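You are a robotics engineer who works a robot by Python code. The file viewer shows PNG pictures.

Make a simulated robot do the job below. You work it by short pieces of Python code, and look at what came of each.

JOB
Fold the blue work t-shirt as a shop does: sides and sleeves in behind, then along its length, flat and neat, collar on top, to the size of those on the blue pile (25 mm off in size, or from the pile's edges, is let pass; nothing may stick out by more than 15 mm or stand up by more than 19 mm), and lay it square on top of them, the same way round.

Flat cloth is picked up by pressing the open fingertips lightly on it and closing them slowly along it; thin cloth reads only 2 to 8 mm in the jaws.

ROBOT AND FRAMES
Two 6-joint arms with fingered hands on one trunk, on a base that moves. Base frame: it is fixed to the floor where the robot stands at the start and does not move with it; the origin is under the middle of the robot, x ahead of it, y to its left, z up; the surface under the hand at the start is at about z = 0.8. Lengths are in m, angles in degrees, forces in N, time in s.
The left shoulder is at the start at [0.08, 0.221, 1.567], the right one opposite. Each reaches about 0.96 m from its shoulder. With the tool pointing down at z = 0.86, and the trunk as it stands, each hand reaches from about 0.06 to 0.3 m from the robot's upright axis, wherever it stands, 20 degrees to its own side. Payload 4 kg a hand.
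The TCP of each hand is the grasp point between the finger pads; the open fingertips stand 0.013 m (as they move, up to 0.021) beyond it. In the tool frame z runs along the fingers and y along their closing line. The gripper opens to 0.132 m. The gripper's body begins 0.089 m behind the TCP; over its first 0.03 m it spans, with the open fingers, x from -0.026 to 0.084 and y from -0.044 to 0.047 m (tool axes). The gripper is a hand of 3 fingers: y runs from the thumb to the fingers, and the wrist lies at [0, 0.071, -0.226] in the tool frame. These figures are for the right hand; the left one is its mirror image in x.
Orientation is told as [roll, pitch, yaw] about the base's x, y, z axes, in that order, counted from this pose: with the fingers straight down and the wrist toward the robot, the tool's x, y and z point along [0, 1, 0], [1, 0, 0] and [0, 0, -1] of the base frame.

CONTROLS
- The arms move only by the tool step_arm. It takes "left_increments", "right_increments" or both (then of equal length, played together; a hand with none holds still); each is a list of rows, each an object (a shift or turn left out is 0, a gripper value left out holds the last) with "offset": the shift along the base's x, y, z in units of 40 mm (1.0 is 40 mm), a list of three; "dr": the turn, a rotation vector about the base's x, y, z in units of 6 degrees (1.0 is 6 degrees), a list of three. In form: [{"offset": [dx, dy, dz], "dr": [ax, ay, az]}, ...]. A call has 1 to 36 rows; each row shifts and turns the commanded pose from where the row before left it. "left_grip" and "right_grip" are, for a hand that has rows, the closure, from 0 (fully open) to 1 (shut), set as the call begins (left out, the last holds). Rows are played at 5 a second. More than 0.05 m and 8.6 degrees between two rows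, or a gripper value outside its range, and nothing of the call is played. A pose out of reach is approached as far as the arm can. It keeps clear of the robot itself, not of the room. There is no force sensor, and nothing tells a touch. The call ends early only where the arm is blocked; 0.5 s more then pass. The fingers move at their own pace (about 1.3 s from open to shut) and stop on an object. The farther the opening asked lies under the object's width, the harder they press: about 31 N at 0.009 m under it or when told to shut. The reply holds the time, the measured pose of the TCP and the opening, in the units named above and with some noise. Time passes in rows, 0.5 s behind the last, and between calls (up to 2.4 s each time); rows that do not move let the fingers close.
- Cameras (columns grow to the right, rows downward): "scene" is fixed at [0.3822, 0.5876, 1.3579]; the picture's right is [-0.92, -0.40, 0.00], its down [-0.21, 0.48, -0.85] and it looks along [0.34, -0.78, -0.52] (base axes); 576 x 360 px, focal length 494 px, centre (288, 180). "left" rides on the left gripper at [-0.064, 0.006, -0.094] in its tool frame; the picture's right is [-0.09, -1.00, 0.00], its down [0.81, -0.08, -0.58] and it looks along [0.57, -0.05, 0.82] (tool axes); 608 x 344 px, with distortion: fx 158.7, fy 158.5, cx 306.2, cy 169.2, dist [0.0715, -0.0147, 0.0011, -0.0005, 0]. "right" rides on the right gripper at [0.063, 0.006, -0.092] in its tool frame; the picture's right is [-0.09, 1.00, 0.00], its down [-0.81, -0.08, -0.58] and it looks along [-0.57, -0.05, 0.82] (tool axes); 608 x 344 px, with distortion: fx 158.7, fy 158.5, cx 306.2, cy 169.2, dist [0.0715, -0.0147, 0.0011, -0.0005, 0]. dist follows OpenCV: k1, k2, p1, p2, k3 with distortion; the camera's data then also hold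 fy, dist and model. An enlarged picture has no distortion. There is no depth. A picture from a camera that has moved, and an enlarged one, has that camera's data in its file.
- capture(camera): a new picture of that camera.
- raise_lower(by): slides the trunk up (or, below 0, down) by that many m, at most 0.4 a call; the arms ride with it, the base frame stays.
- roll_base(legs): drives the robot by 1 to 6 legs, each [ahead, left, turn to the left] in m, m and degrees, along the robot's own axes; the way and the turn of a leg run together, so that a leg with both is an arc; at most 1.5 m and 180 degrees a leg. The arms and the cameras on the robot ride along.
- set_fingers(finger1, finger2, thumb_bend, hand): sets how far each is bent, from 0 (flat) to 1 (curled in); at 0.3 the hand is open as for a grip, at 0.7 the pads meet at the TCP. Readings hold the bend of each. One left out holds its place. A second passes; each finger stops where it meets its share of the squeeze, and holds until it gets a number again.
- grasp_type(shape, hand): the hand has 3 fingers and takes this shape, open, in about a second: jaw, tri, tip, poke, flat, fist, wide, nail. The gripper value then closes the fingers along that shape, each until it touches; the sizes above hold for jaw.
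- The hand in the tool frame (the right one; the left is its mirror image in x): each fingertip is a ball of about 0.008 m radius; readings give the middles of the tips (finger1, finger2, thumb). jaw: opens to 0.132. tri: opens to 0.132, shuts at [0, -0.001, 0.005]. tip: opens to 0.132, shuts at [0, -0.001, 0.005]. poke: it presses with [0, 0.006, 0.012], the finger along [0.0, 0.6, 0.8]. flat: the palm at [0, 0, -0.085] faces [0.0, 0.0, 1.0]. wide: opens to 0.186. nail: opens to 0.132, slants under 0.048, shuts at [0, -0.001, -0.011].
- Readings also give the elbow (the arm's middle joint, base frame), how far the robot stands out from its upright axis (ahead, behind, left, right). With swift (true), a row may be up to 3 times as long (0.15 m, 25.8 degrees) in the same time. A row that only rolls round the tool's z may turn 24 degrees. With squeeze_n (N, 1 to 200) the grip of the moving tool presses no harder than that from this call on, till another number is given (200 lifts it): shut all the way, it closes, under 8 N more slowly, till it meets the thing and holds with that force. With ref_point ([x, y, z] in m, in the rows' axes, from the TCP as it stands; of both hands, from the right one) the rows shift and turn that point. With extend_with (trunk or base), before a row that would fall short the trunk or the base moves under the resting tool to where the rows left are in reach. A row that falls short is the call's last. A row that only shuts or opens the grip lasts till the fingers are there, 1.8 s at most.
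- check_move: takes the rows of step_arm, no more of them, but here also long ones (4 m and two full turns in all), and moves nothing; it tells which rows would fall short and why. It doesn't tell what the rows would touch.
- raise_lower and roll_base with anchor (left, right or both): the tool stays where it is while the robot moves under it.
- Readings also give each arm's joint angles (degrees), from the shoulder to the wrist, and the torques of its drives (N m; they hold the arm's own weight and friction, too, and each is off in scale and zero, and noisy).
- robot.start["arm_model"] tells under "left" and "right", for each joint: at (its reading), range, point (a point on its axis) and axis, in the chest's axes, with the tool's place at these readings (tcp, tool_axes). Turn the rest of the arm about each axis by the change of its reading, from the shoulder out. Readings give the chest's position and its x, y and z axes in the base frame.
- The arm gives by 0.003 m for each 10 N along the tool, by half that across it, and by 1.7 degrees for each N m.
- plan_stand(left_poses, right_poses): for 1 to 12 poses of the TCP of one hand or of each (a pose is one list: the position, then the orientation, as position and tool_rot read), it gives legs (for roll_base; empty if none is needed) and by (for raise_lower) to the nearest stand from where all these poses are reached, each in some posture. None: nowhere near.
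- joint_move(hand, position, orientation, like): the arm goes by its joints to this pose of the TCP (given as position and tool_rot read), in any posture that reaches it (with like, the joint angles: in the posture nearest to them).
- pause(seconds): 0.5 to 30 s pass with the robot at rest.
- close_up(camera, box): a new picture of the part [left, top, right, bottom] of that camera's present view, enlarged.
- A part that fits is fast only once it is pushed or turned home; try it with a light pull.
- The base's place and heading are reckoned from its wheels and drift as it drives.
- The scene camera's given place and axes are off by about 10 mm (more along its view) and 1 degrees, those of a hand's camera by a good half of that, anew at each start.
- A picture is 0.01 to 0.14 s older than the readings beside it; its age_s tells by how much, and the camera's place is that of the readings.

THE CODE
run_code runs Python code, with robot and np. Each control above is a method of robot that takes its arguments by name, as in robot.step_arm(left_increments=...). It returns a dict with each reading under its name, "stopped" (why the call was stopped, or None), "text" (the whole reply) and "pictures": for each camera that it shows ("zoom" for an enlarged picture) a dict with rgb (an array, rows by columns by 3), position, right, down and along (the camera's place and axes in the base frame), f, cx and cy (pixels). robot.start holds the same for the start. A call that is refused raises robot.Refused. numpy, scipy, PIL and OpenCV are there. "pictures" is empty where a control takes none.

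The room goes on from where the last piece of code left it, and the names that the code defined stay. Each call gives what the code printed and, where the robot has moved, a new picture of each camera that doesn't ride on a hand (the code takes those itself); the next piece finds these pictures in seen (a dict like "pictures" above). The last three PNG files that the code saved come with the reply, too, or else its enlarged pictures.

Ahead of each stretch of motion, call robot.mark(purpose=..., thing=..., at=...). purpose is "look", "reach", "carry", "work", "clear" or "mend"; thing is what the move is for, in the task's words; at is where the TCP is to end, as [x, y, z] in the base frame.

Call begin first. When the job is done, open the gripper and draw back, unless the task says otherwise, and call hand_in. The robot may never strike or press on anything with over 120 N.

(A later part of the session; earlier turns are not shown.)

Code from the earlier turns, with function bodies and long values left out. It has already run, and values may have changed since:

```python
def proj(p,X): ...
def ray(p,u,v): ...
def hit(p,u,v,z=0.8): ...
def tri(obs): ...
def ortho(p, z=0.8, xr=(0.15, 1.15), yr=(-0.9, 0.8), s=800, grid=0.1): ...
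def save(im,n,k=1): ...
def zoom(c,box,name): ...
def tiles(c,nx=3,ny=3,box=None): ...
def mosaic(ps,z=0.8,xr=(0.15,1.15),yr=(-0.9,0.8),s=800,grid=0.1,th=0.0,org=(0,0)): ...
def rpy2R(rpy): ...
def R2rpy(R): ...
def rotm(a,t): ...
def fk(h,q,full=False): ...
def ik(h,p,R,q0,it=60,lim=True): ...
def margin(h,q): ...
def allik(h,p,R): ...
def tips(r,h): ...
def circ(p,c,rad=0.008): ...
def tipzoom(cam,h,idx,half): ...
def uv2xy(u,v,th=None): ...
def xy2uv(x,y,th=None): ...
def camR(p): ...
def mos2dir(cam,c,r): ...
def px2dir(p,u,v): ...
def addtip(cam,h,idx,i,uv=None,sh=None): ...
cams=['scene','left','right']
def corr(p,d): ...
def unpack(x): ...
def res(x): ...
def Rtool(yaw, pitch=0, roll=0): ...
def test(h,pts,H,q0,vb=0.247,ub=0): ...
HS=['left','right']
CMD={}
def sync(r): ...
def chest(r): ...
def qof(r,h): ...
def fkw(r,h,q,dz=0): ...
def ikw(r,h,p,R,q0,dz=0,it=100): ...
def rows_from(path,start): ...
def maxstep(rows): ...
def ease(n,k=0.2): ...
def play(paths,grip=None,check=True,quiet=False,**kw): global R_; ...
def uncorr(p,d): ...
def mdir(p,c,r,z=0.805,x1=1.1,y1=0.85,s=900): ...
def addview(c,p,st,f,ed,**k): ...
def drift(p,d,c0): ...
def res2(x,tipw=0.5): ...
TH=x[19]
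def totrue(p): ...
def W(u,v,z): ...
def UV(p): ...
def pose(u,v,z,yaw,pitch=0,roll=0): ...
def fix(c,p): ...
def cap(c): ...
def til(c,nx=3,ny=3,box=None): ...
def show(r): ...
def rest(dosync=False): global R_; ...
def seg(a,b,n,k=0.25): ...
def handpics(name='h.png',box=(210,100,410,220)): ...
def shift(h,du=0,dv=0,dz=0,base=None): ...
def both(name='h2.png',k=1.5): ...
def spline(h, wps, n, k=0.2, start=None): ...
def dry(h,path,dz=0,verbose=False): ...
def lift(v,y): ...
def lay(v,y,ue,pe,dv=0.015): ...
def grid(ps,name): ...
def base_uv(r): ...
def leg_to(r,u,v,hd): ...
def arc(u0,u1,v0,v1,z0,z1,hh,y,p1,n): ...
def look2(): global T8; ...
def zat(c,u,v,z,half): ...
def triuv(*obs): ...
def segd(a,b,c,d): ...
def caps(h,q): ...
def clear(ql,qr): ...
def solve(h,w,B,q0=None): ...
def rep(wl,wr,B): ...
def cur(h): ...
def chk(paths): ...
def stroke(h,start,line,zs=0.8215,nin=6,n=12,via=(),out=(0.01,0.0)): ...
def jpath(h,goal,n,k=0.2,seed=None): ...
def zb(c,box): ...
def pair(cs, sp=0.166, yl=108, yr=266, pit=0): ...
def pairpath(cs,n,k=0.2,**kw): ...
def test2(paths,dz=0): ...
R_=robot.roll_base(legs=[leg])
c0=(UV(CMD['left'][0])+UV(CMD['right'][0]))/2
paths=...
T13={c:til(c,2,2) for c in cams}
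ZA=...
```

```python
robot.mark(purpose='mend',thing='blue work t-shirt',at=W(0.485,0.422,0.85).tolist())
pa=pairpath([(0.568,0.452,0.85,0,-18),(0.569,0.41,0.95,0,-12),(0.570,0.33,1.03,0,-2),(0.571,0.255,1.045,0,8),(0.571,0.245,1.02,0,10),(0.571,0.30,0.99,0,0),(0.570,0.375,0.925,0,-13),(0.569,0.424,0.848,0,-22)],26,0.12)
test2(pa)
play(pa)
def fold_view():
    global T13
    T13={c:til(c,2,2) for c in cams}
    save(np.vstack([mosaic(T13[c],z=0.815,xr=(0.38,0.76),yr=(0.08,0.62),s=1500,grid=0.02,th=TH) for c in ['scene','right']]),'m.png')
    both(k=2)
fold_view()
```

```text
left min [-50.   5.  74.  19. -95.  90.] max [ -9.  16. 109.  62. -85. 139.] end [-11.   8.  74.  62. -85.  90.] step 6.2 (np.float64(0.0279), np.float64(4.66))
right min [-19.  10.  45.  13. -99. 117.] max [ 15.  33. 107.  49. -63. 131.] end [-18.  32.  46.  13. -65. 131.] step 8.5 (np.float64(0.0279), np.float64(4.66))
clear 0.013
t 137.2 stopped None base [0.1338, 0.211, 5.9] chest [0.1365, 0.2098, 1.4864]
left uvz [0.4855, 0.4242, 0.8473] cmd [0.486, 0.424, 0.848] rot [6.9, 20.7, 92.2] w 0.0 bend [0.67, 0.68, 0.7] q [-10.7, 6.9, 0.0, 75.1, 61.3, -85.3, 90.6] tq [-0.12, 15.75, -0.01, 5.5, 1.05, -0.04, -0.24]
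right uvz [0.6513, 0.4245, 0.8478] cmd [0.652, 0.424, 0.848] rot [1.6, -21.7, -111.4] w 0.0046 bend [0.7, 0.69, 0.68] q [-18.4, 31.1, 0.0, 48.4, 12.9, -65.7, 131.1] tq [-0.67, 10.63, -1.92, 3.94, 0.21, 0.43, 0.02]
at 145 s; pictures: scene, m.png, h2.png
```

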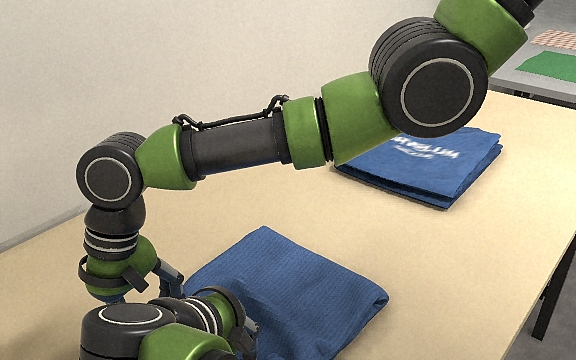

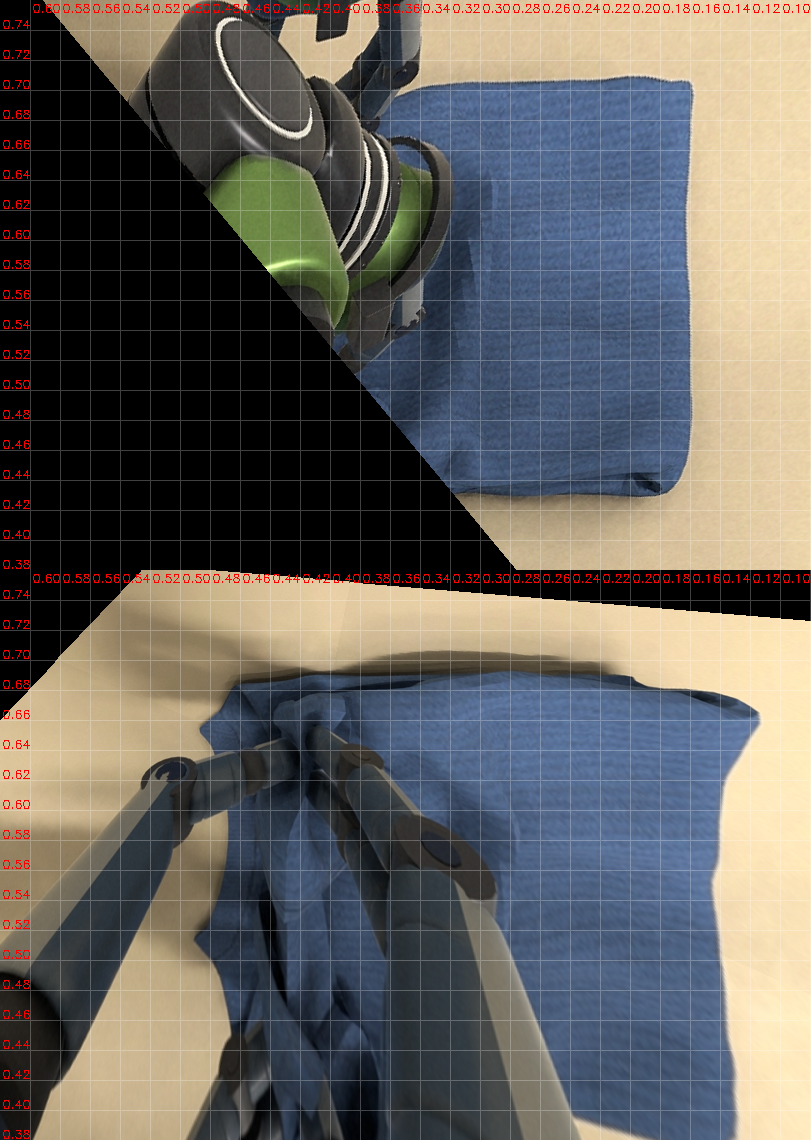

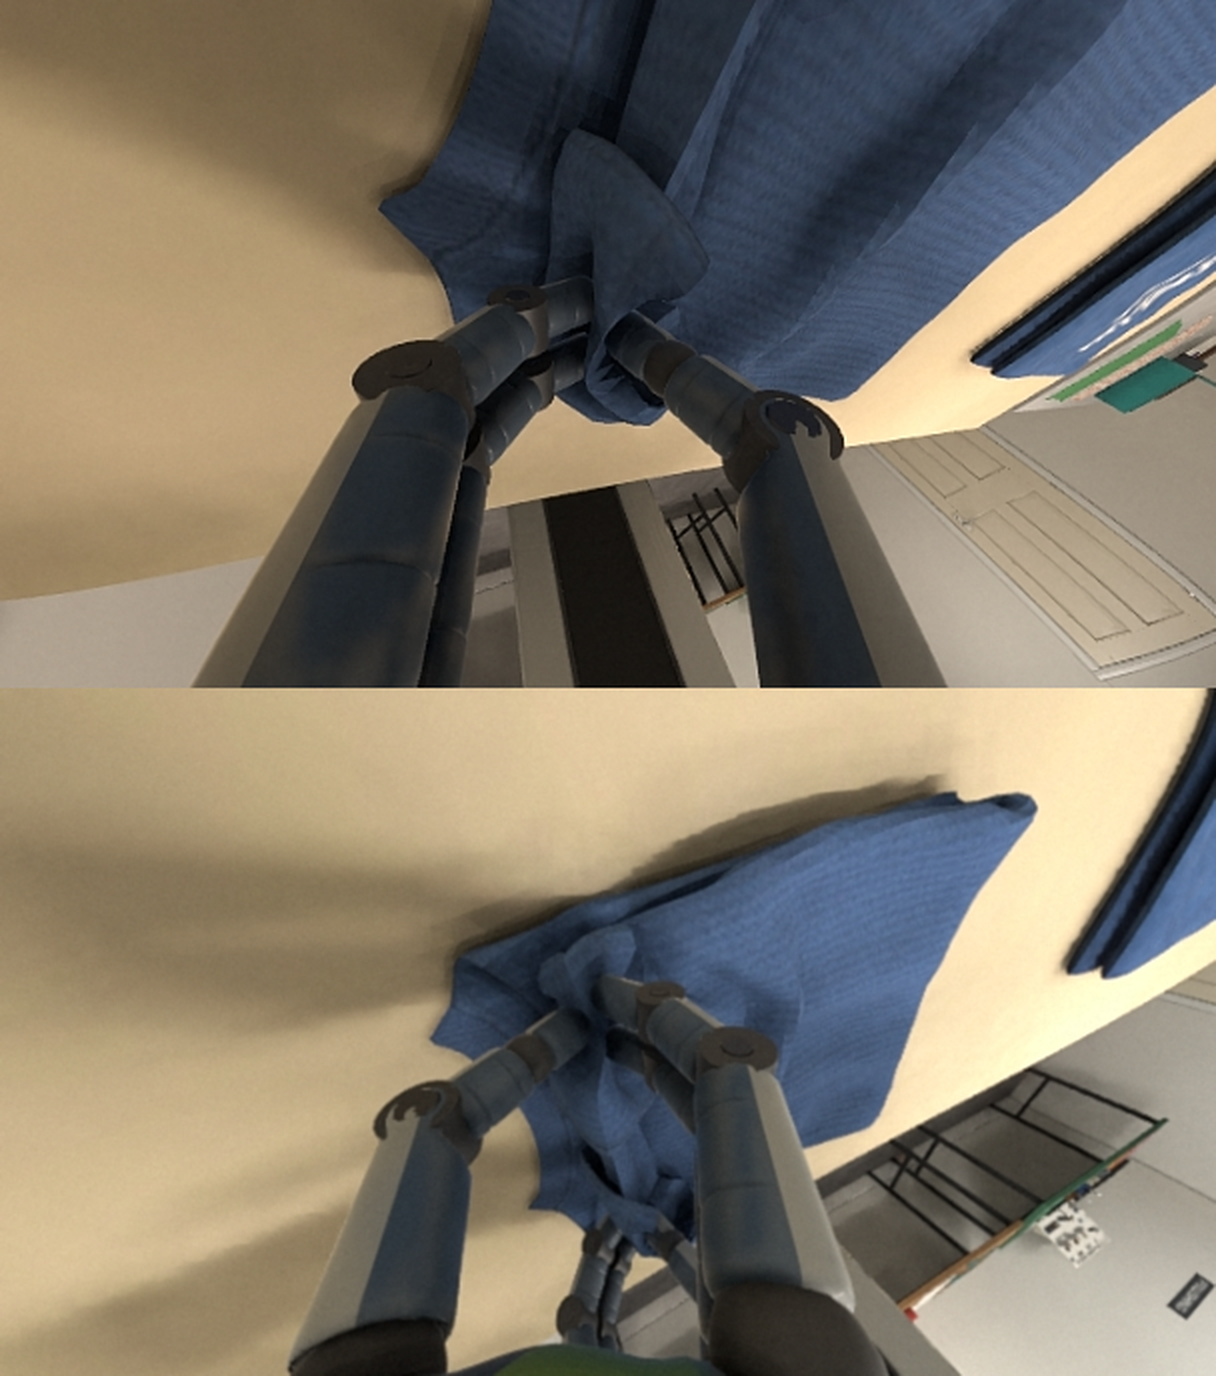

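```python
for vb,H in [(0.15,1.487),(0.16,1.487),(0.16,1.45)]:
    B=(0.068,vb,23,H)
    for v,z,ro in [(0.085,1.13,10),(0.085,1.02,14),(0.24,1.02,8),(0.424,0.848,-12),(0.424,0.848,-5),(0.485,0.835,10)]:
        rep((0.486,v,z,108,0,ro),(0.652,v,z,266,0,ro),B)
    rep((0.46,0.19,0.82,103,0,0),(0.665,0.19,0.82,257,0,0),B)
    print()
```

```text
(0.068, 0.15, 23, 1.487) L [ -57.   28.  103.   17. -104.  149.] 0.0 R [  23.   16.  116.   57. -114.  127.] 0.0 clr -0.014 elb [0.19 0.05] [ 0.21 -0.28]
(0.068, 0.15, 23, 1.487) L [-58.  22.  92.  13. -90. 144.] 0.0 R [  25.    8.  105.   56. -103.  111.] 0.0 clr -0.011 elb [0.17 0.07] [ 0.16 -0.26]
(0.068, 0.15, 23, 1.487) L [-38.  10. 108.  26. -97. 130.] 0.0 R [  2.  13. 101.  43. -90. 125.] 0.0 clr 0.035 elb [0.16 0.16] [ 0.2  -0.23]
(0.068, 0.15, 23, 1.487) L [ -3.   9.  76.  51. -91.  87.] 0.0 R [-22.  47.  18.  25. -46. 125.] 0.0 clr 0.035 elb [0.17 0.22] [ 0.35 -0.11]
(0.068, 0.15, 23, 1.487) L [ -6.   8.  80.  45. -89.  90.] 0.0 R [-20.  38.  36.  30. -50. 122.] 0.0 clr 0.035 elb [0.16 0.21] [ 0.32 -0.13]
(0.068, 0.15, 23, 1.487) L [ -6.   8.  80.  31. -85.  88.] 0.0 R [-21.  55.   2.  75. -31.  77.] 0.006 clr 0.072 elb [0.16 0.21] [ 0.38 -0.1 ]
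(0.068, 0.15, 23, 1.487) L [-41.   5.  79.  37. -67. 111.] 0.0 R [  4.  11.  72.  37. -65. 111.] 0.0 clr 0.068 elb [0.13 0.17] [ 0.19 -0.23]

(0.068, 0.16, 23, 1.487) L [ -58.   28.  102.   16. -103.  149.] 0.0 R [  25.   16.  116.   57. -115.  127.] 0.0 clr -0.018 elb [0.19 0.04] [ 0.21 -0.28]
(0.068, 0.16, 23, 1.487) L [-59.  22.  91.  12. -89. 145.] 0.0 R [  27.    8.  105.   56. -104.  111.] 0.0 clr -0.015 elb [0.17 0.07] [ 0.16 -0.26]
(0.068, 0.16, 23, 1.487) L [-39.  11. 107.  25. -96. 131.] 0.0 R [  3.  13. 102.  43. -91. 124.] 0.0 clr 0.035 elb [0.16 0.15] [ 0.19 -0.23]
(0.068, 0.16, 23, 1.487) L [ -4.   9.  76.  51. -91.  88.] 0.0 R [-22.  42.  28.  23. -51. 127.] 0.0 clr 0.035 elb [0.17 0.21] [ 0.34 -0.12]
(0.068, 0.16, 23, 1.487) L [ -7.   7.  80.  45. -88.  91.] 0.0 R [-20.  36.  40.  30. -52. 123.] 0.0 clr 0.035 elb [0.16 0.21] [ 0.31 -0.14]
(0.068, 0.16, 23, 1.487) L [ -7.   7.  81.  31. -85.  89.] 0.0 R [-20.  44.  17.  60. -38.  95.] 0.002 clr 0.034 elb [0.16 0.21] [ 0.35 -0.12]
(0.068, 0.16, 23, 1.487) L [-42.   6.  79.  37. -66. 112.] 0.0 R [  5.  11.  72.  37. -66. 110.] 0.0 clr 0.064 elb [0.13 0.17] [ 0.18 -0.23]

(0.068, 0.16, 23, 1.45) L [ -57.   32.  103.   17. -108.  151.] 0.0 R [  25.   20.  118.   60. -115.  132.] 0.018 clr -0.011 elb [0.2  0.03] [ 0.23 -0.29]
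(0.068, 0.16, 23, 1.45) L [-59.  24.  95.  12. -95. 146.] 0.0 R [  26.   10.  109.   58. -107.  116.] 0.0 clr -0.02 elb [0.17 0.06] [ 0.17 -0.27]
(0.068, 0.16, 23, 1.45) L [ -39.   13.  111.   26. -102.  134.] 0.0 R [  3.  15. 105.  43. -95. 128.] 0.0 clr 0.034 elb [0.17 0.14] [ 0.21 -0.23]
(0.068, 0.16, 23, 1.45) L [ -4.   8.  84.  52. -95.  93.] 0.0 R [-22.  37.  44.  20. -61. 131.] 0.0 clr 0.035 elb [0.17 0.21] [ 0.31 -0.13]
(0.068, 0.16, 23, 1.45) L [ -7.   7.  87.  45. -93.  96.] 0.0 R [-20.  33.  51.  27. -60. 128.] 0.0 clr 0.035 elb [0.16 0.21] [ 0.3  -0.14]
(0.068, 0.16, 23, 1.45) L [ -7.   7.  88.  30. -90.  92.] 0.0 R [-20.  36.  40.  48. -46. 112.] 0.0 clr 0.035 elb [0.16 0.21] [ 0.31 -0.14]
(0.068, 0.16, 23, 1.45) L [-42.   5.  86.  35. -71. 116.] 0.0 R [  5.  10.  80.  36. -71. 114.] 0.0 clr 0.064 elb [0.13 0.17] [ 0.18 -0.23]
at 145 s; pictures: none, as the robot has not moved
```

```python
robot.mark(purpose='mend',thing='blue work t-shirt',at=W(0.49,-0.06,1.02).tolist())
pa=pairpath([(0.569,0.424,0.848,0,-22),(0.569,0.395,0.94,0,-12),(0.570,0.325,1.015,0,0),(0.570,0.245,1.025,0,12)],11,0.15)
play(pa,quiet=True)
def slide(dv,du=0.0):
    global R_
    b=base_uv(R_);leg=leg_to(R_,b[0]+du,b[1]+dv,b[2]);leg[2]=0.0
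    R_=robot.roll_base(legs=[leg]);print(R_['stopped'],base_uv(R_));sync(R_)
slide(-0.315);show(R_)
zoom('scene',[120,60,500,360],'zs');
```

```text
None [ 0.065 -0.057 22.646]
t 152.2 stopped None base [0.0419, -0.0797, 5.6] chest [0.0455, -0.0802, 1.4864]
left uvz [0.4846, -0.0606, 1.0242] cmd [0.4846, -0.0606, 1.0242] rot [-3.8, -11.4, 90.9] w 0.0001 bend [0.67, 0.68, 0.71] q [-50.9, 16.0, 0.0, 101.4, 17.0, -93.7, 139.3] tq [-0.64, 20.58, 0.08, 5.93, 0.26, 0.34, -0.16]
right uvz [0.6505, -0.0626, 1.0247] cmd [0.6505, -0.0626, 1.0247] rot [-0.9, 11.8, -111.7] w 0.0046 bend [0.7, 0.69, 0.68] q [15.3, 8.9, 0.0, 106.2, 51.2, -97.1, 117.3] tq [-0.62, 5.74, -1.89, 4.6, 0.79, 0.56, 0.02]
zs (360, 576, 3) {'position': array([0.382, 0.588, 1.358]), 'right': array([-0.916, -0.4  ,  0.   ]), 'down': array([-0.208,  0.475, -0.855]), 'along': array([ 0.342, -0.783, -0.519]), 'f': 593.5, 'cx': 261.6, 'cy': 144.0, 'age_s': 0.113}
at 153 s; pictures: scene, zs.png
```

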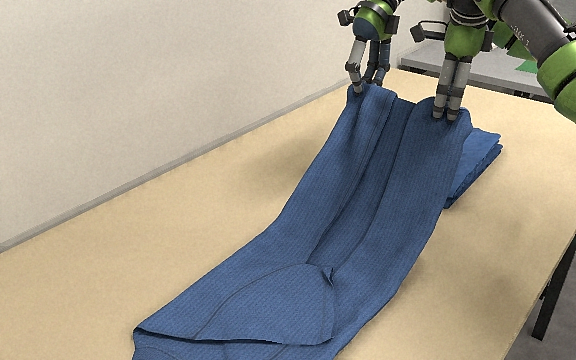

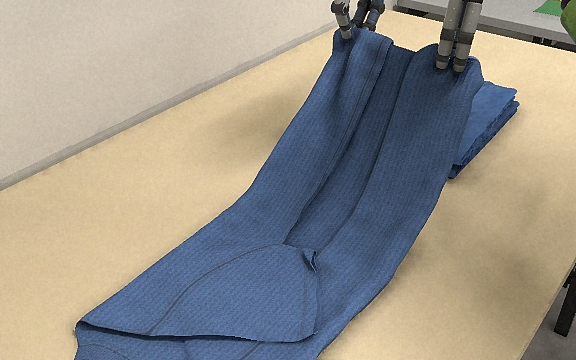

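```python
robot.mark(purpose='work',thing='blue work t-shirt',at=W(0.486,0.41,0.85).tolist())
slide(0.285)
rest(True)
c0=(UV(CMD['left'][0])+UV(CMD['right'][0]))/2;print(c0)
pa=pairpath([(c0[0],c0[1],c0[2],0,12),(0.569,0.295,0.99,0,-2),(0.569,0.365,0.925,0,-13),(0.569,0.408,0.853,0,-20)],14,0.2)
test2(pa);play(pa)
fold_view()
```

```text
None [ 0.062  0.225 22.046]
t 156.9 stopped None base [0.1215, 0.1915, 4.9] chest [0.128, 0.1891, 1.4864]
left uvz [0.4845, 0.2197, 1.0244] cmd [0.4845, 0.2197, 1.0244] rot [-3.8, -11.5, 90.6] w 0.0001 bend [0.67, 0.68, 0.71] q [-50.9, 16.0, 0.0, 101.4, 17.0, -93.7, 139.3] tq [-0.65, 20.37, -0.12, 5.9, 0.19, 0.26, -0.15]
right uvz [0.6504, 0.2168, 1.0245] cmd [0.6504, 0.2168, 1.0245] rot [-0.9, 12.0, -112.1] w 0.0046 bend [0.7, 0.69, 0.68] q [15.4, 8.8, 0.0, 106.2, 51.2, -97.1, 117.3] tq [-1.27, 6.1, -1.81, 4.31, 0.8, 0.72, 0.05]
[0.567 0.218 1.024]
left min [-50.   4.  76.  18. -93.  92.] max [-10.  16. 105.  60. -86. 139.] end [-10.   7.  76.  60. -86.  92.] step 5.2 (np.float64(0.0248), np.float64(3.62))
right min [-19.  10.  46.  15. -97. 117.] max [ 14.  33. 105.  50. -64. 130.] end [-19.  33.  46.  15. -64. 130.] step 8.5 (np.float64(0.0248), np.float64(3.62))
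clear 0.013
t 160.8 stopped None base [0.1215, 0.1915, 4.9] chest [0.1286, 0.191, 1.4864]
left uvz [0.4853, 0.4089, 0.8531] cmd [0.486, 0.408, 0.853] rot [6.5, 18.9, 92.0] w 0.0 bend [0.67, 0.68, 0.71] q [-9.9, 6.3, 0.0, 77.5, 59.4, -85.9, 92.3] tq [0.2, 14.88, -0.09, 5.9, 0.95, -0.05, -0.14]
right uvz [0.6517, 0.4085, 0.8531] cmd [0.652, 0.408, 0.853] rot [1.5, -19.9, -111.3] w 0.0044 bend [0.7, 0.69, 0.69] q [-18.8, 31.5, 0.0, 48.8, 14.5, -65.4, 130.2] tq [-0.85, 11.2, -2.02, 4.28, 0.27, 0.51, 0.0]
at 161 s; pictures: scene, m.png, h2.png
```

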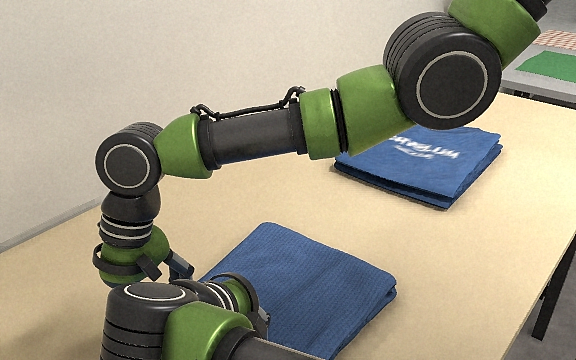

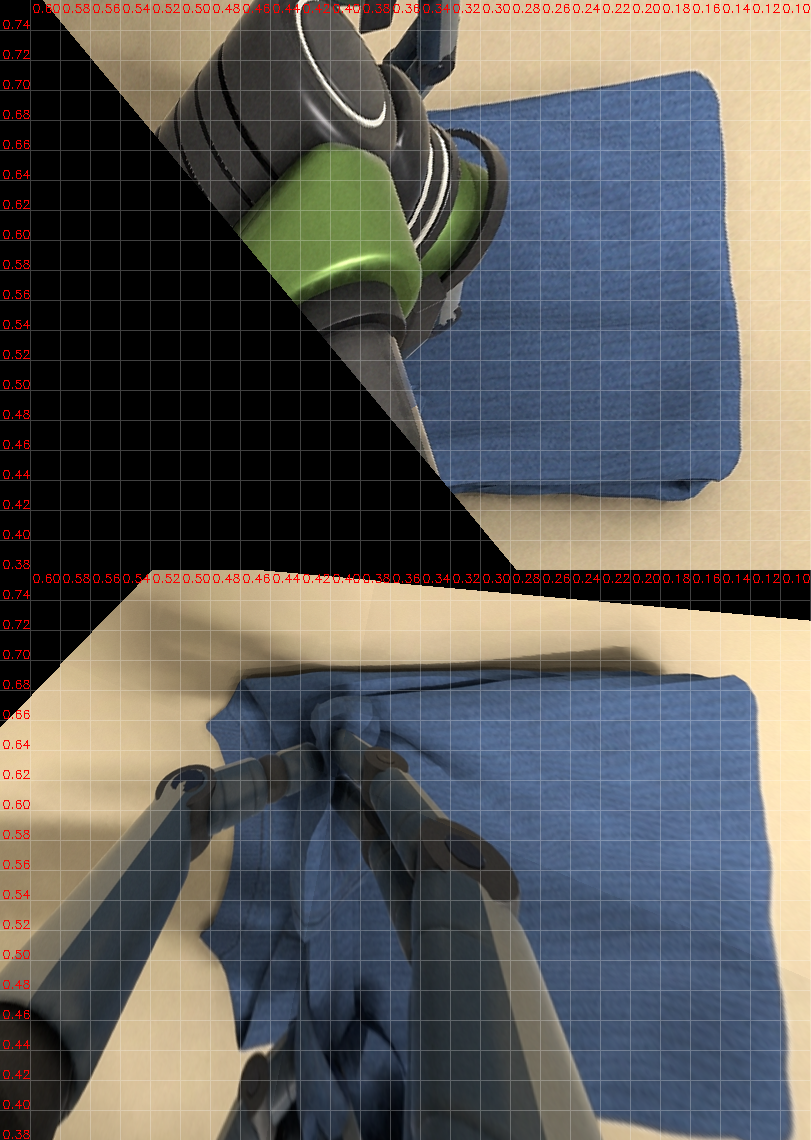

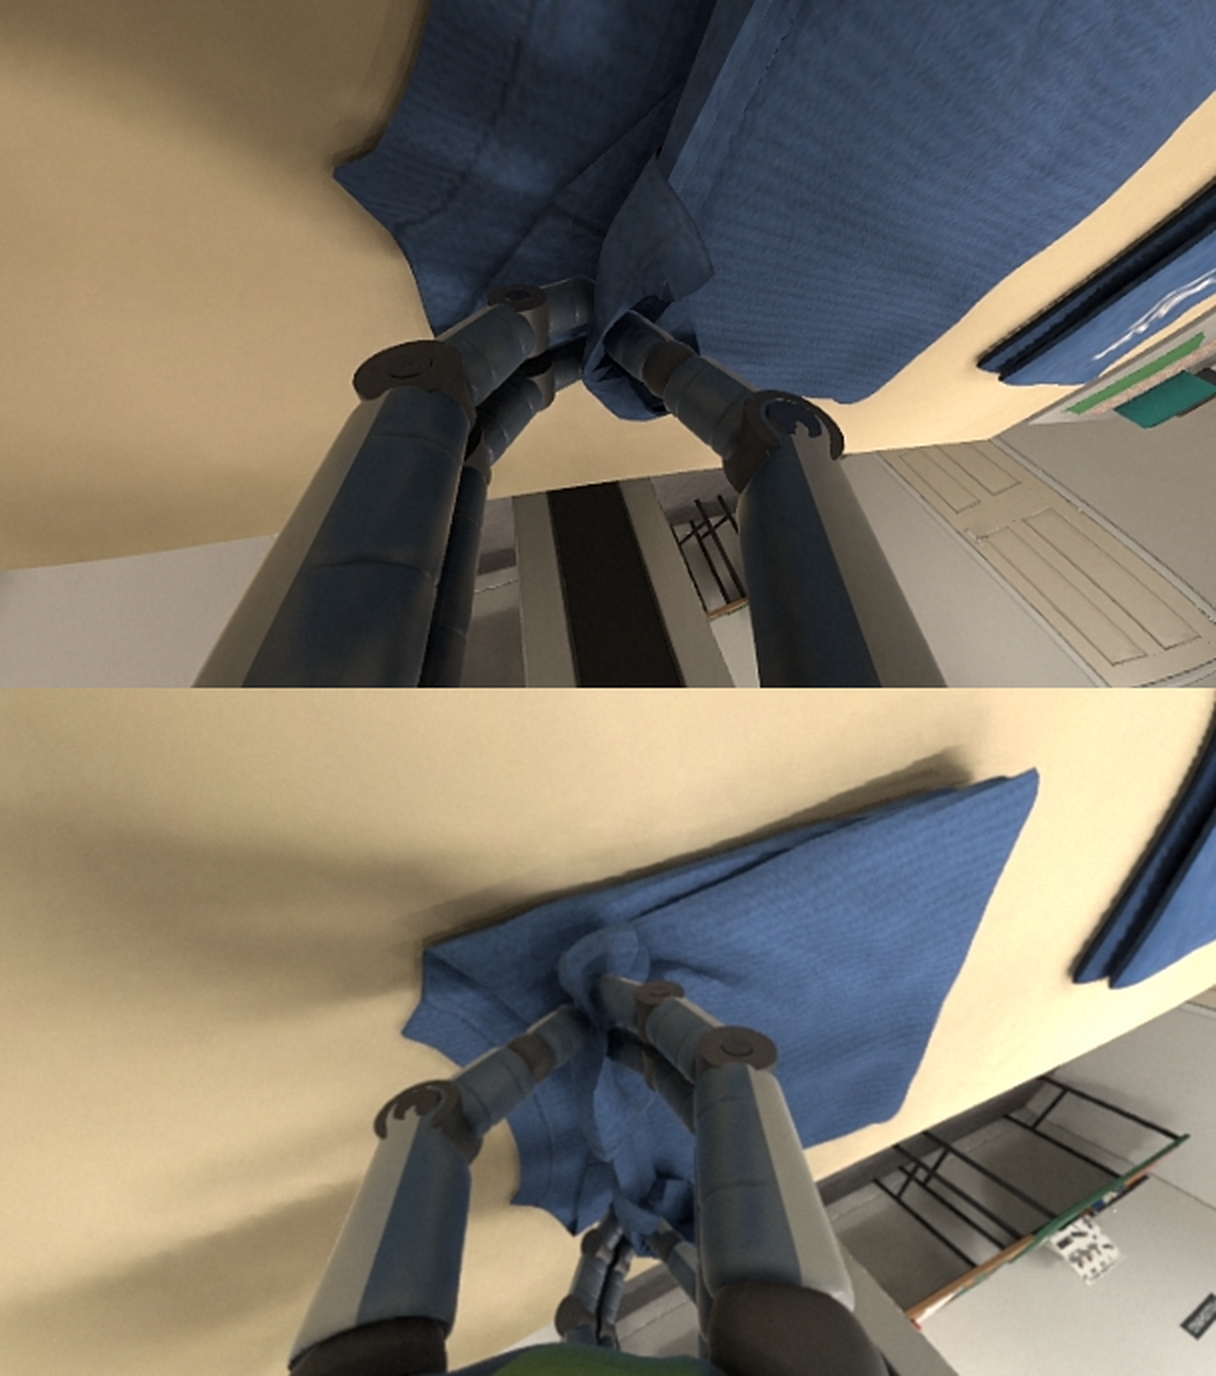

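```python
pa={'left':seg(CMD['left'],pose(0.484,0.421,0.845,108,0,-20),3,0),'right':seg(CMD['right'],pose(0.654,0.415,0.845,266,0,-20),3,0)}
play(pa,quiet=True)
pa={'left':[CMD['left']]+seg(CMD['left'],pose(0.484,0.432,0.847,108,0,-5),3,0),'right':[CMD['right']]+seg(CMD['right'],pose(0.654,0.426,0.847,266,0,-5),3,0)}
play(pa,grip=0.68)
ZA=[zb('left',[200,40,420,240]),zb('right',[200,90,420,290])]
grid(ZA,'z.png');both(k=2);
```

```text
t 164.2 stopped None base [0.1215, 0.1915, 5.0] chest [0.1288, 0.191, 1.4864]
left uvz [0.4841, 0.4325, 0.8474] cmd [0.484, 0.432, 0.847] rot [1.6, 4.8, 91.0] w 0.0437 bend [0.57, 0.57, 0.57] q [-14.0, 4.5, 0.0, 83.8, 44.6, -83.0, 96.7] tq [-0.16, 14.98, 0.17, 6.28, 0.64, 0.15, -0.24]
right uvz [0.6543, 0.4262, 0.847] cmd [0.654, 0.426, 0.847] rot [0.4, -5.0, -111.0] w 0.0426 bend [0.57, 0.57, 0.57] q [-15.1, 26.3, 0.0, 55.3, 29.6, -60.0, 121.0] tq [-1.13, 9.41, -1.99, 4.64, 0.44, 0.41, 0.08]
at 164 s; pictures: scene, z.png, h2.png
```

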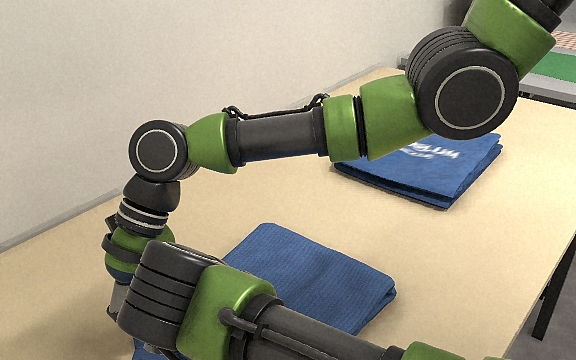

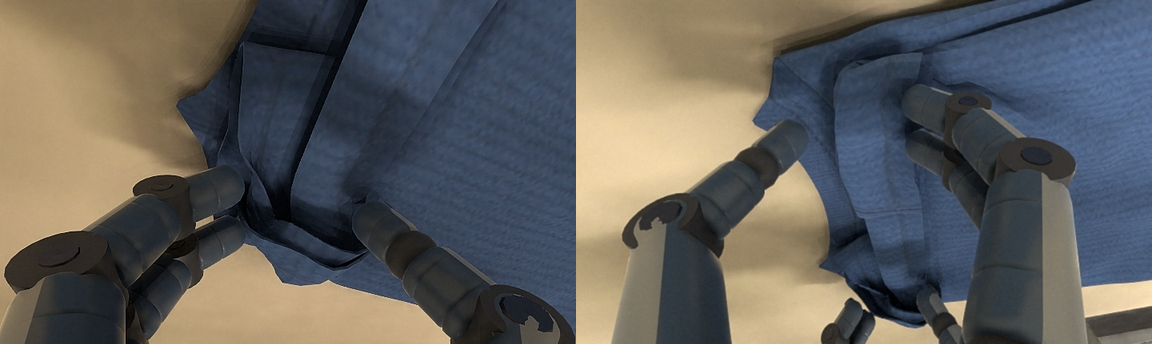

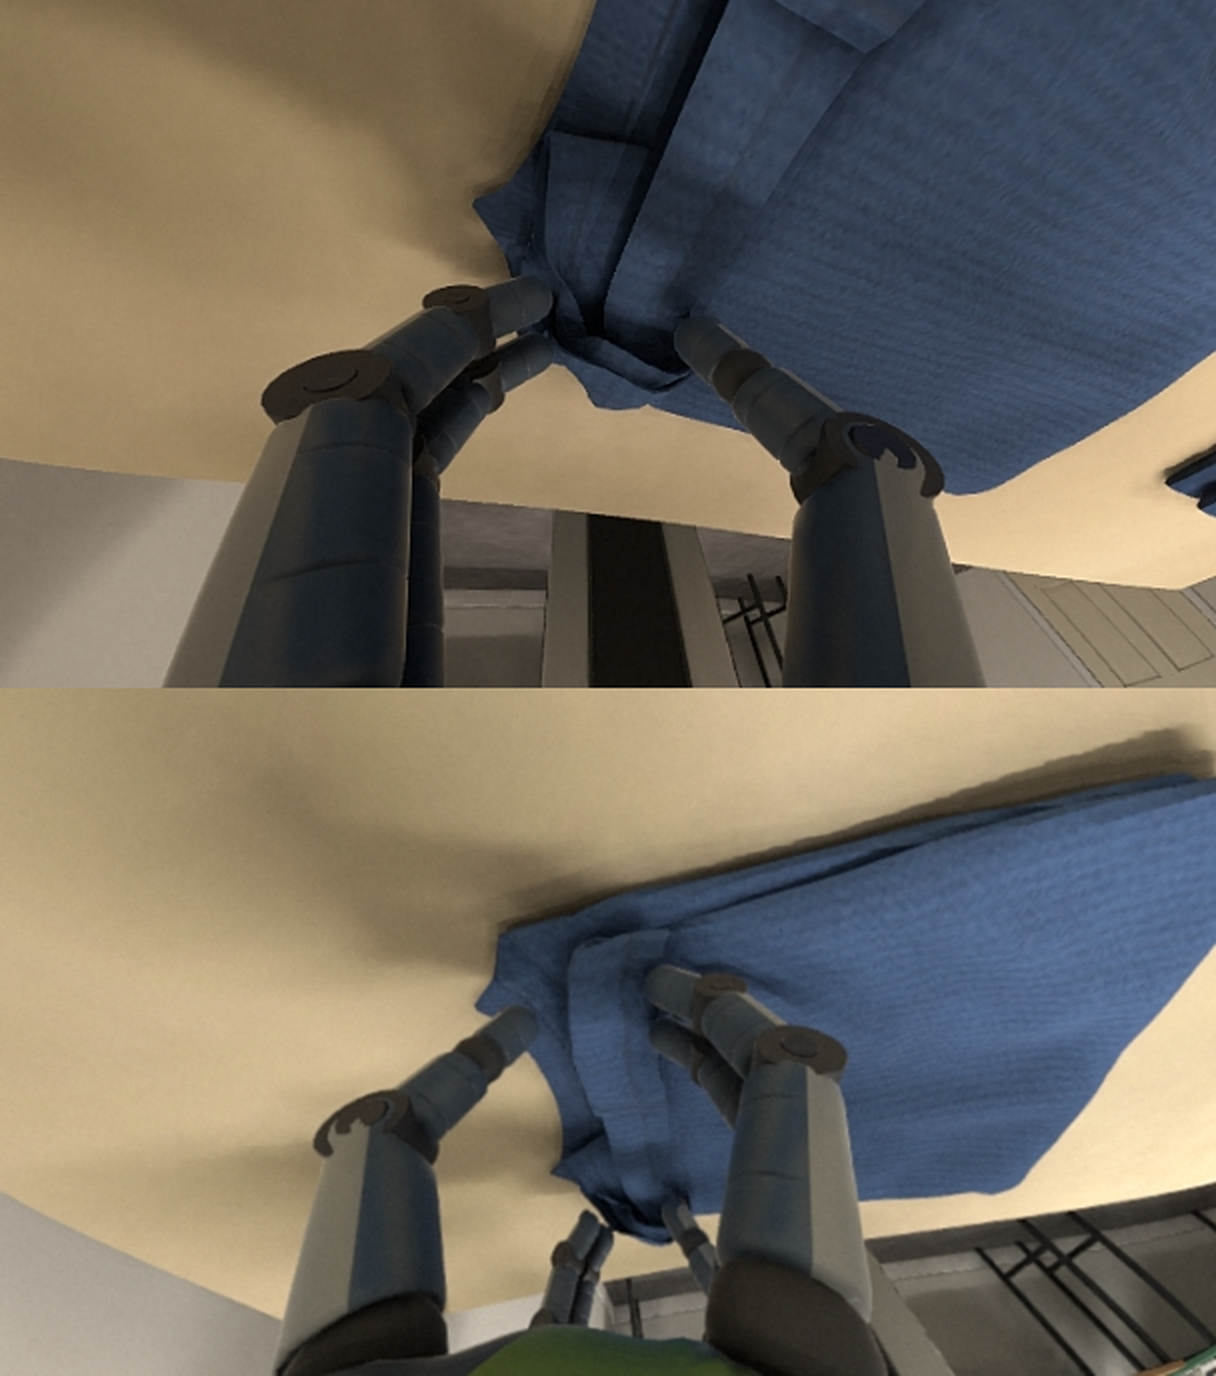

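```python
ZA=[zb('left',[250,0,480,130]),zb('right',[260,170,380,290]),zb('left',[260,120,380,220]),zb('right',[260,95,380,175])]
grid(ZA,'z.png')
```

```text
at 164 s; pictures: z.png
```

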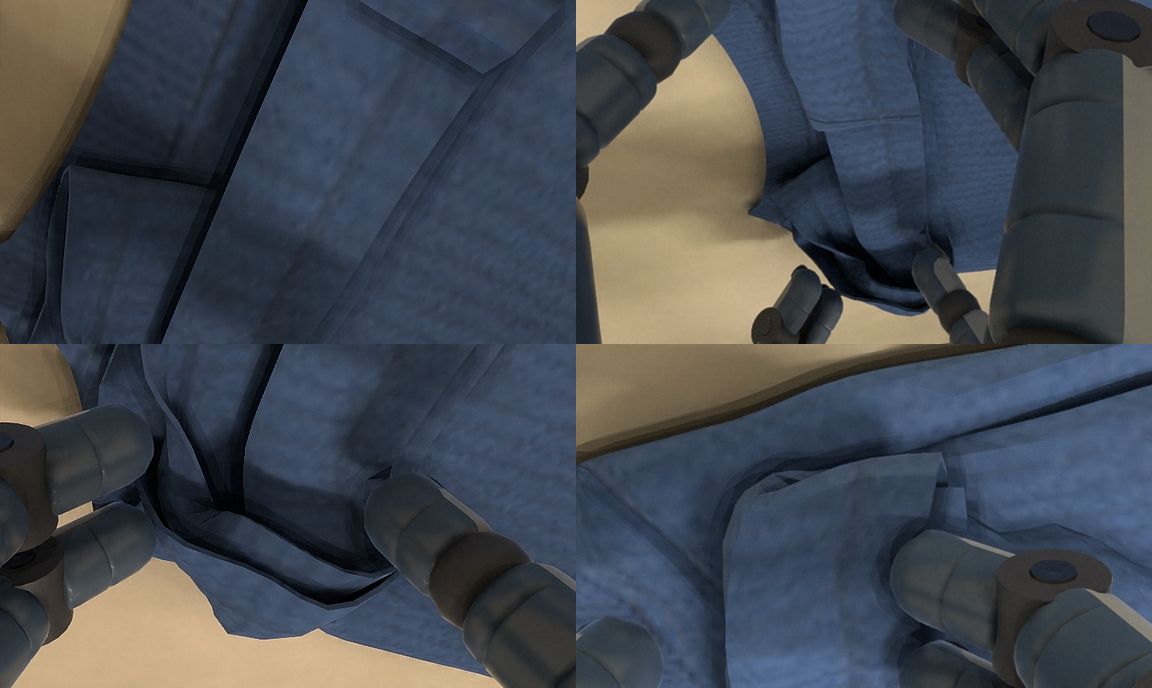

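```python
print('flapB corner',triuv((ZA[0],483,74),(ZA[1],346,118)))
print('flapA corner',triuv((ZA[0],68,166),(ZA[1],208,184)))
print('near twist',triuv((ZA[2],331,262),(ZA[1],335,314)))
print('near edge',triuv((ZA[2],390,121),(ZA[1],352,229)))
for px in [(360,109),(160,170),(390,143),(400,185)]:
    for z in (0.825,0.835): print(px,z,xy2uv(*hit(ZA[3],*px,z)[:2]))
for h in HS: print(h,[np.round(UV(t),4).tolist() for t in tips(R_,h)])
```

```text
flapB corner (array([0.577, 0.399, 0.828]), array([0., 0.]))
flapA corner (array([0.53 , 0.468, 0.812]), array([0.003, 0.003]))
near twist (array([0.477, 0.416, 0.857]), array([0.003, 0.003]))
near edge (array([0.495, 0.402, 0.828]), array([0., 0.]))
(360, 109) 0.825 [0.679 0.392]
(360, 109) 0.835 [0.682 0.394]
(160, 170) 0.825 [0.675 0.43 ]
(160, 170) 0.835 [0.679 0.429]
(390, 143) 0.825 [0.671 0.386]
(390, 143) 0.835 [0.675 0.389]
(400, 185) 0.825 [0.662 0.385]
(400, 185) 0.835 [0.667 0.388]
left [[0.487, 0.4636, 0.839], [0.4634, 0.4568, 0.8404], [0.4944, 0.4032, 0.8463]]
right [[0.6635, 0.3958, 0.8445], [0.6398, 0.3968, 0.8431], [0.6569, 0.4557, 0.8404]]
at 164 s; pictures: none, as the robot has not moved
```

```python
robot.mark(purpose='work',thing='hem of the blue work t-shirt',at=W(0.476,0.515,0.84).tolist())
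def br(u,v0,y): return [(u,v0,0.848,y,0,2),(u,v0-0.004,0.839,y,0,6),(u,0.46,0.838,y,0,7),(u,0.515,0.838,y,0,9)]
pa={'left':seg(CMD['left'],pose(0.474,0.430,0.848,106,0,2),3,0)+spline('left',br(0.474,0.430,106),13,0.1),
    'right':seg(CMD['right'],pose(0.652,0.424,0.848,264,0,2),3,0)+spline('right',br(0.652,0.424,264),13,0.1)}
pa['left']+=seg(pa['left'][-1],pose(0.474,0.50,0.90,106,0,8),3,0);pa['right']+=seg(pa['right'][-1],pose(0.652,0.50,0.90,264,0,8),3,0)
test2(pa);play(pa,grip=0.42)
fold_view()
```

```text
left min [-21.   3.  84.  31. -93.  91.] max [-10.   5.  95.  42. -80. 101.] end [-11.   4.  95.  32. -93.  98.] step 4.0 (np.float64(0.0213), np.float64(2.43))
right min [-18.  22.  35.  32. -59. 107.] max [-11.  35.  59.  51. -43. 122.] end [-17.  28.  58.  40. -56. 122.] step 9.9 (np.float64(0.0213), np.float64(2.46))
clear 0.042
t 168.5 stopped None base [0.1215, 0.1915, 5.0] chest [0.1286, 0.191, 1.4864]
left uvz [0.4736, 0.5003, 0.8998] cmd [0.474, 0.5, 0.9] rot [-2.2, -7.7, 89.0] w 0.0755 bend [0.47, 0.47, 0.47] q [-11.5, 3.3, 0.0, 96.4, 32.0, -93.6, 98.1] tq [-0.19, 14.25, 0.03, 6.61, 0.54, 0.09, -0.19]
right uvz [0.6521, 0.5004, 0.9001] cmd [0.652, 0.5, 0.9] rot [-0.9, 8.0, -113.1] w 0.0767 bend [0.47, 0.47, 0.47] q [-17.4, 27.1, 0.0, 60.1, 39.5, -56.2, 122.5] tq [-0.99, 10.07, -2.0, 4.84, 0.48, 0.45, 0.13]
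at 169 s; pictures: scene, m.png, h2.png
```

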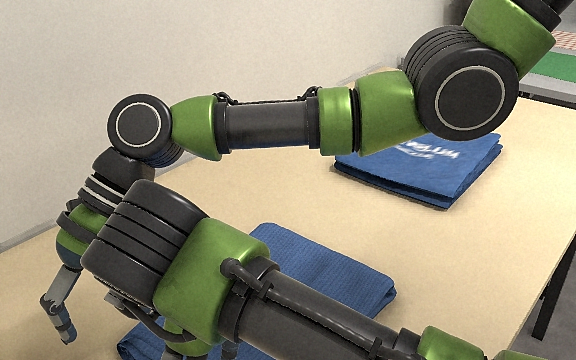

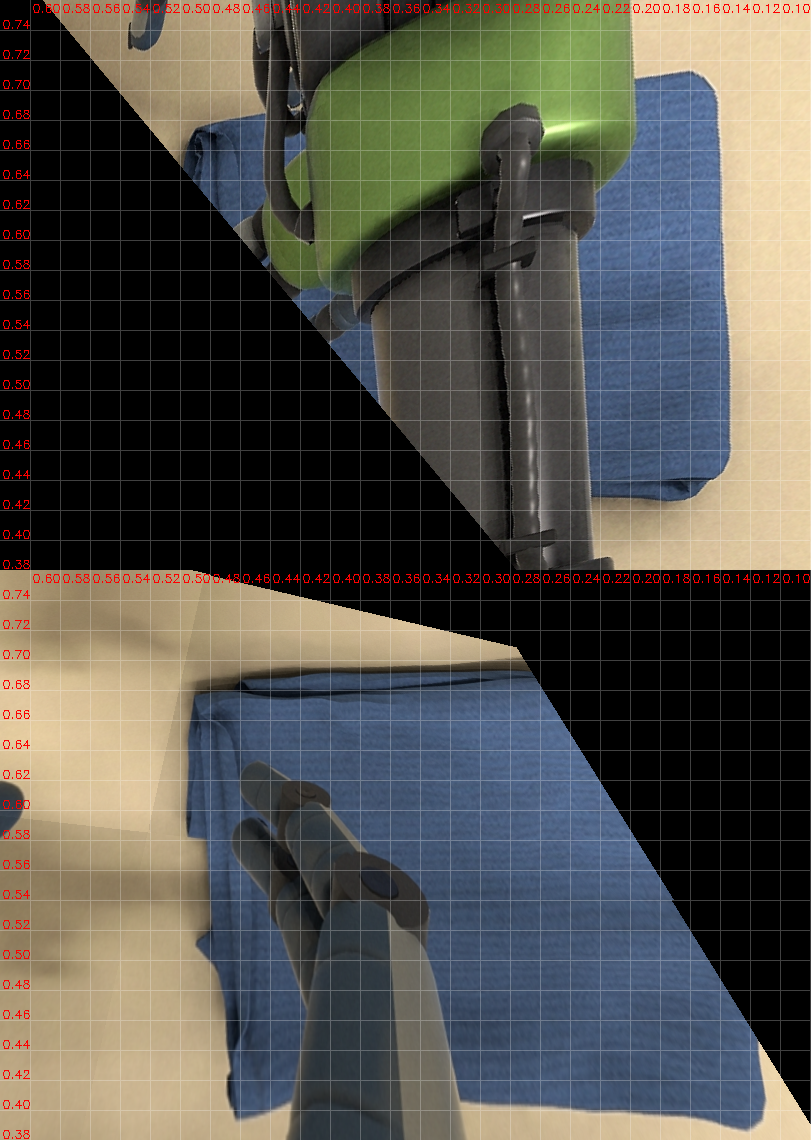

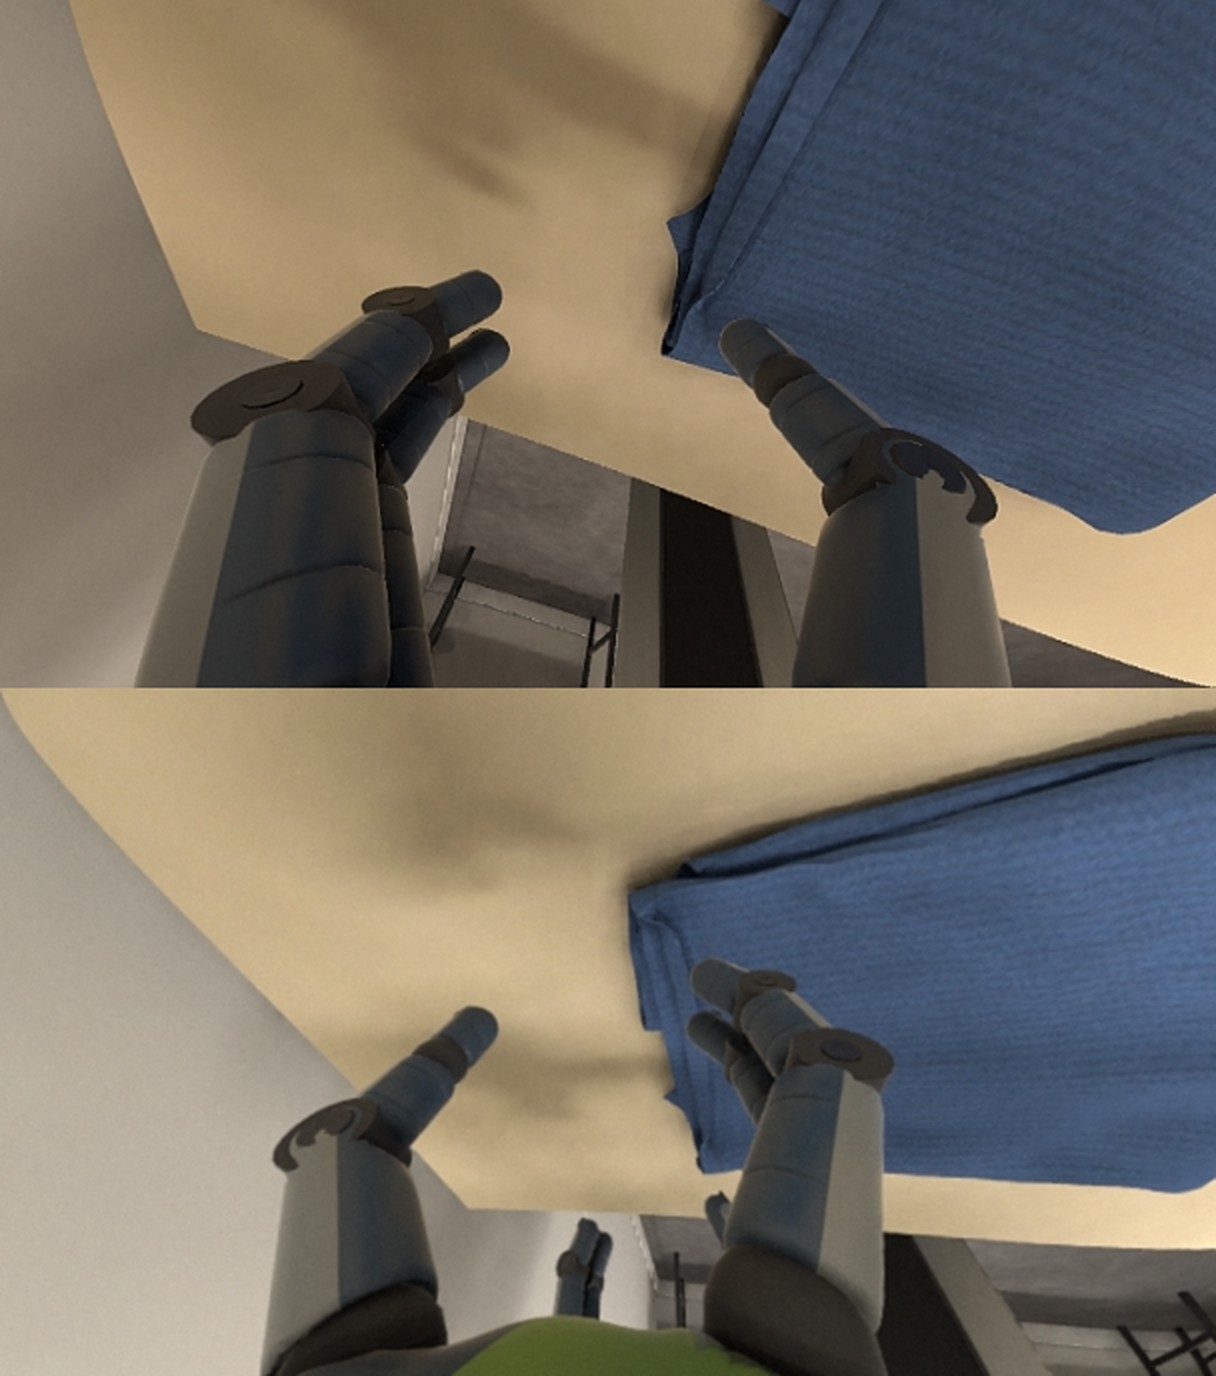

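```python
ZA=[zb('right',[290,70,390,180]),zb('scene',[100,310,180,360]),zb('left',[320,0,460,130]),zb('left',[310,90,400,200]),zb('right',[300,150,400,250]),zb('scene',[330,255,426,325])]
grid(ZA,'z.png')
```

```text
at 169 s; pictures: z.png
```

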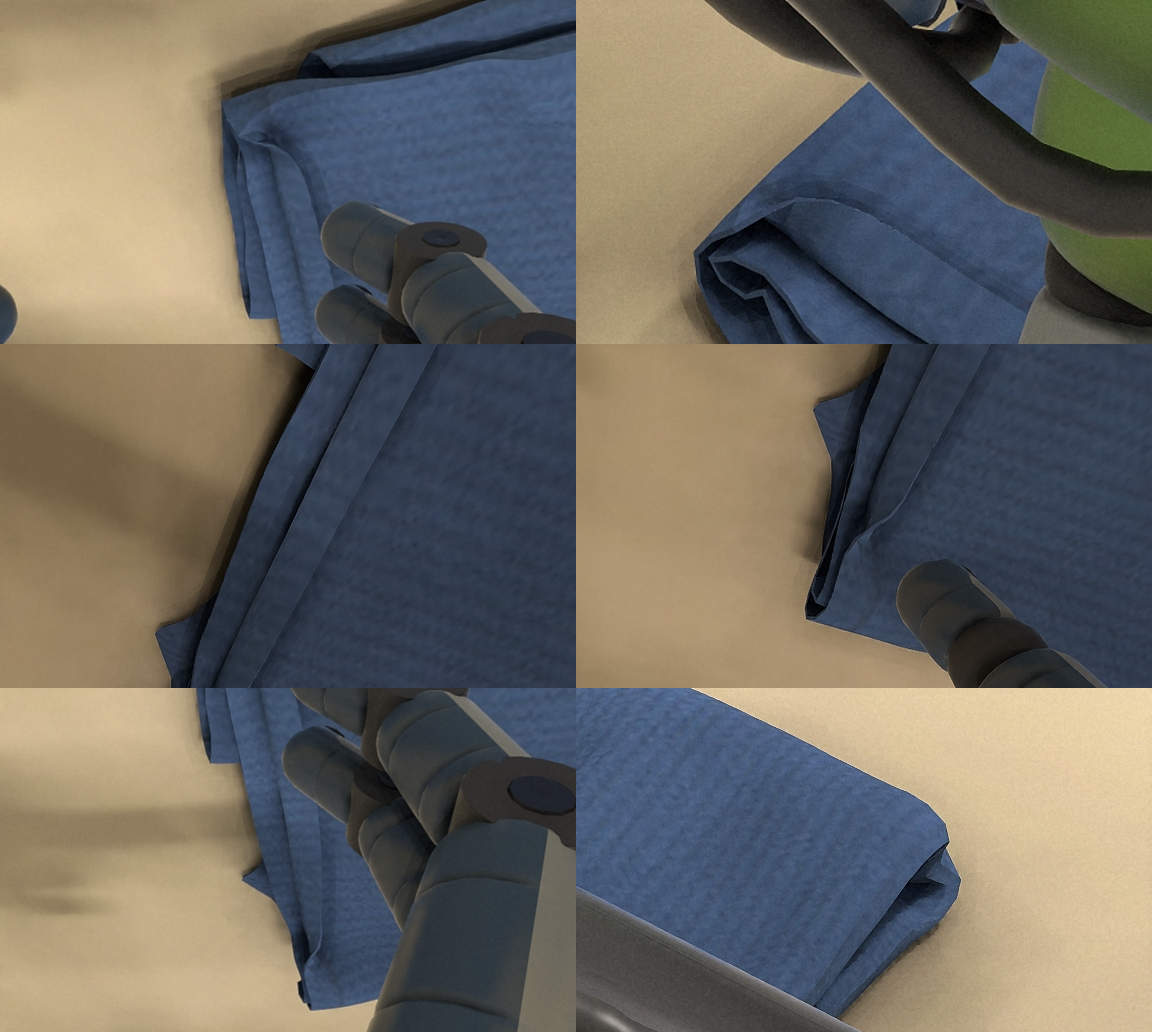

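```python
robot.mark(purpose='reach',thing='folded blue work t-shirt',at=W(0.462,0.175,0.825).tolist())
pa={'left':seg(CMD['left'],pose(0.462,0.178,0.895,99,0,8),10),'right':seg(CMD['right'],pose(0.662,0.20,0.895,261,0,8),10)}
test2(pa);play(pa,grip=0.6)
T14={c:til(c,3,3) for c in cams};R14=R_
save(np.vstack([mosaic(T14[c],z=0.815,xr=(0.38,0.76),yr=(-0.16,0.58),s=1400,grid=0.02,th=TH) for c in cams]),'m.png')
both(k=2);
for c in cams: print(c,xy2uv(*T14[c][0]['position'][:2]),T14[c][0]['position'][2])
```

```text
left min [-54.   3.  83.  24. -93.  99.] max [-13.  13.  97.  32. -74. 128.] end [-54.  13.  83.  24. -74. 128.] step 6.0 (np.float64(0.0424), np.float64(0.92))
right min [-17.   8.  60.  40. -82. 105.] max [ 16.  27.  87.  47. -56. 122.] end [ 16.   8.  87.  47. -82. 105.] step 6.0 (np.float64(0.0395), np.float64(0.39))
clear 0.01
t 172.0 stopped None base [0.1215, 0.1915, 4.9] chest [0.1278, 0.1889, 1.4864]
left uvz [0.4613, 0.1788, 0.8945] cmd [0.462, 0.178, 0.895] rot [-1.3, -8.0, 81.8] w 0.0529 bend [0.54, 0.54, 0.54] q [-54.1, 12.3, 0.0, 84.1, 23.8, -74.7, 128.3] tq [-0.15, 18.3, 0.05, 6.83, 0.33, 0.35, -0.18]
right uvz [0.6617, 0.2002, 0.8953] cmd [0.662, 0.2, 0.895] rot [-1.2, 8.1, -116.3] w 0.0529 bend [0.54, 0.54, 0.54] q [15.7, 7.0, 0.0, 87.9, 46.6, -82.5, 104.8] tq [-1.13, 5.96, -1.87, 4.43, 0.78, 0.31, 0.09]
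scene [0.187 0.683] 1.3578696906980168
left [0.525 0.182] 0.986922469958419
right [0.729 0.162] 0.99603608028384
at 172 s; pictures: scene, m.png, h2.png
```

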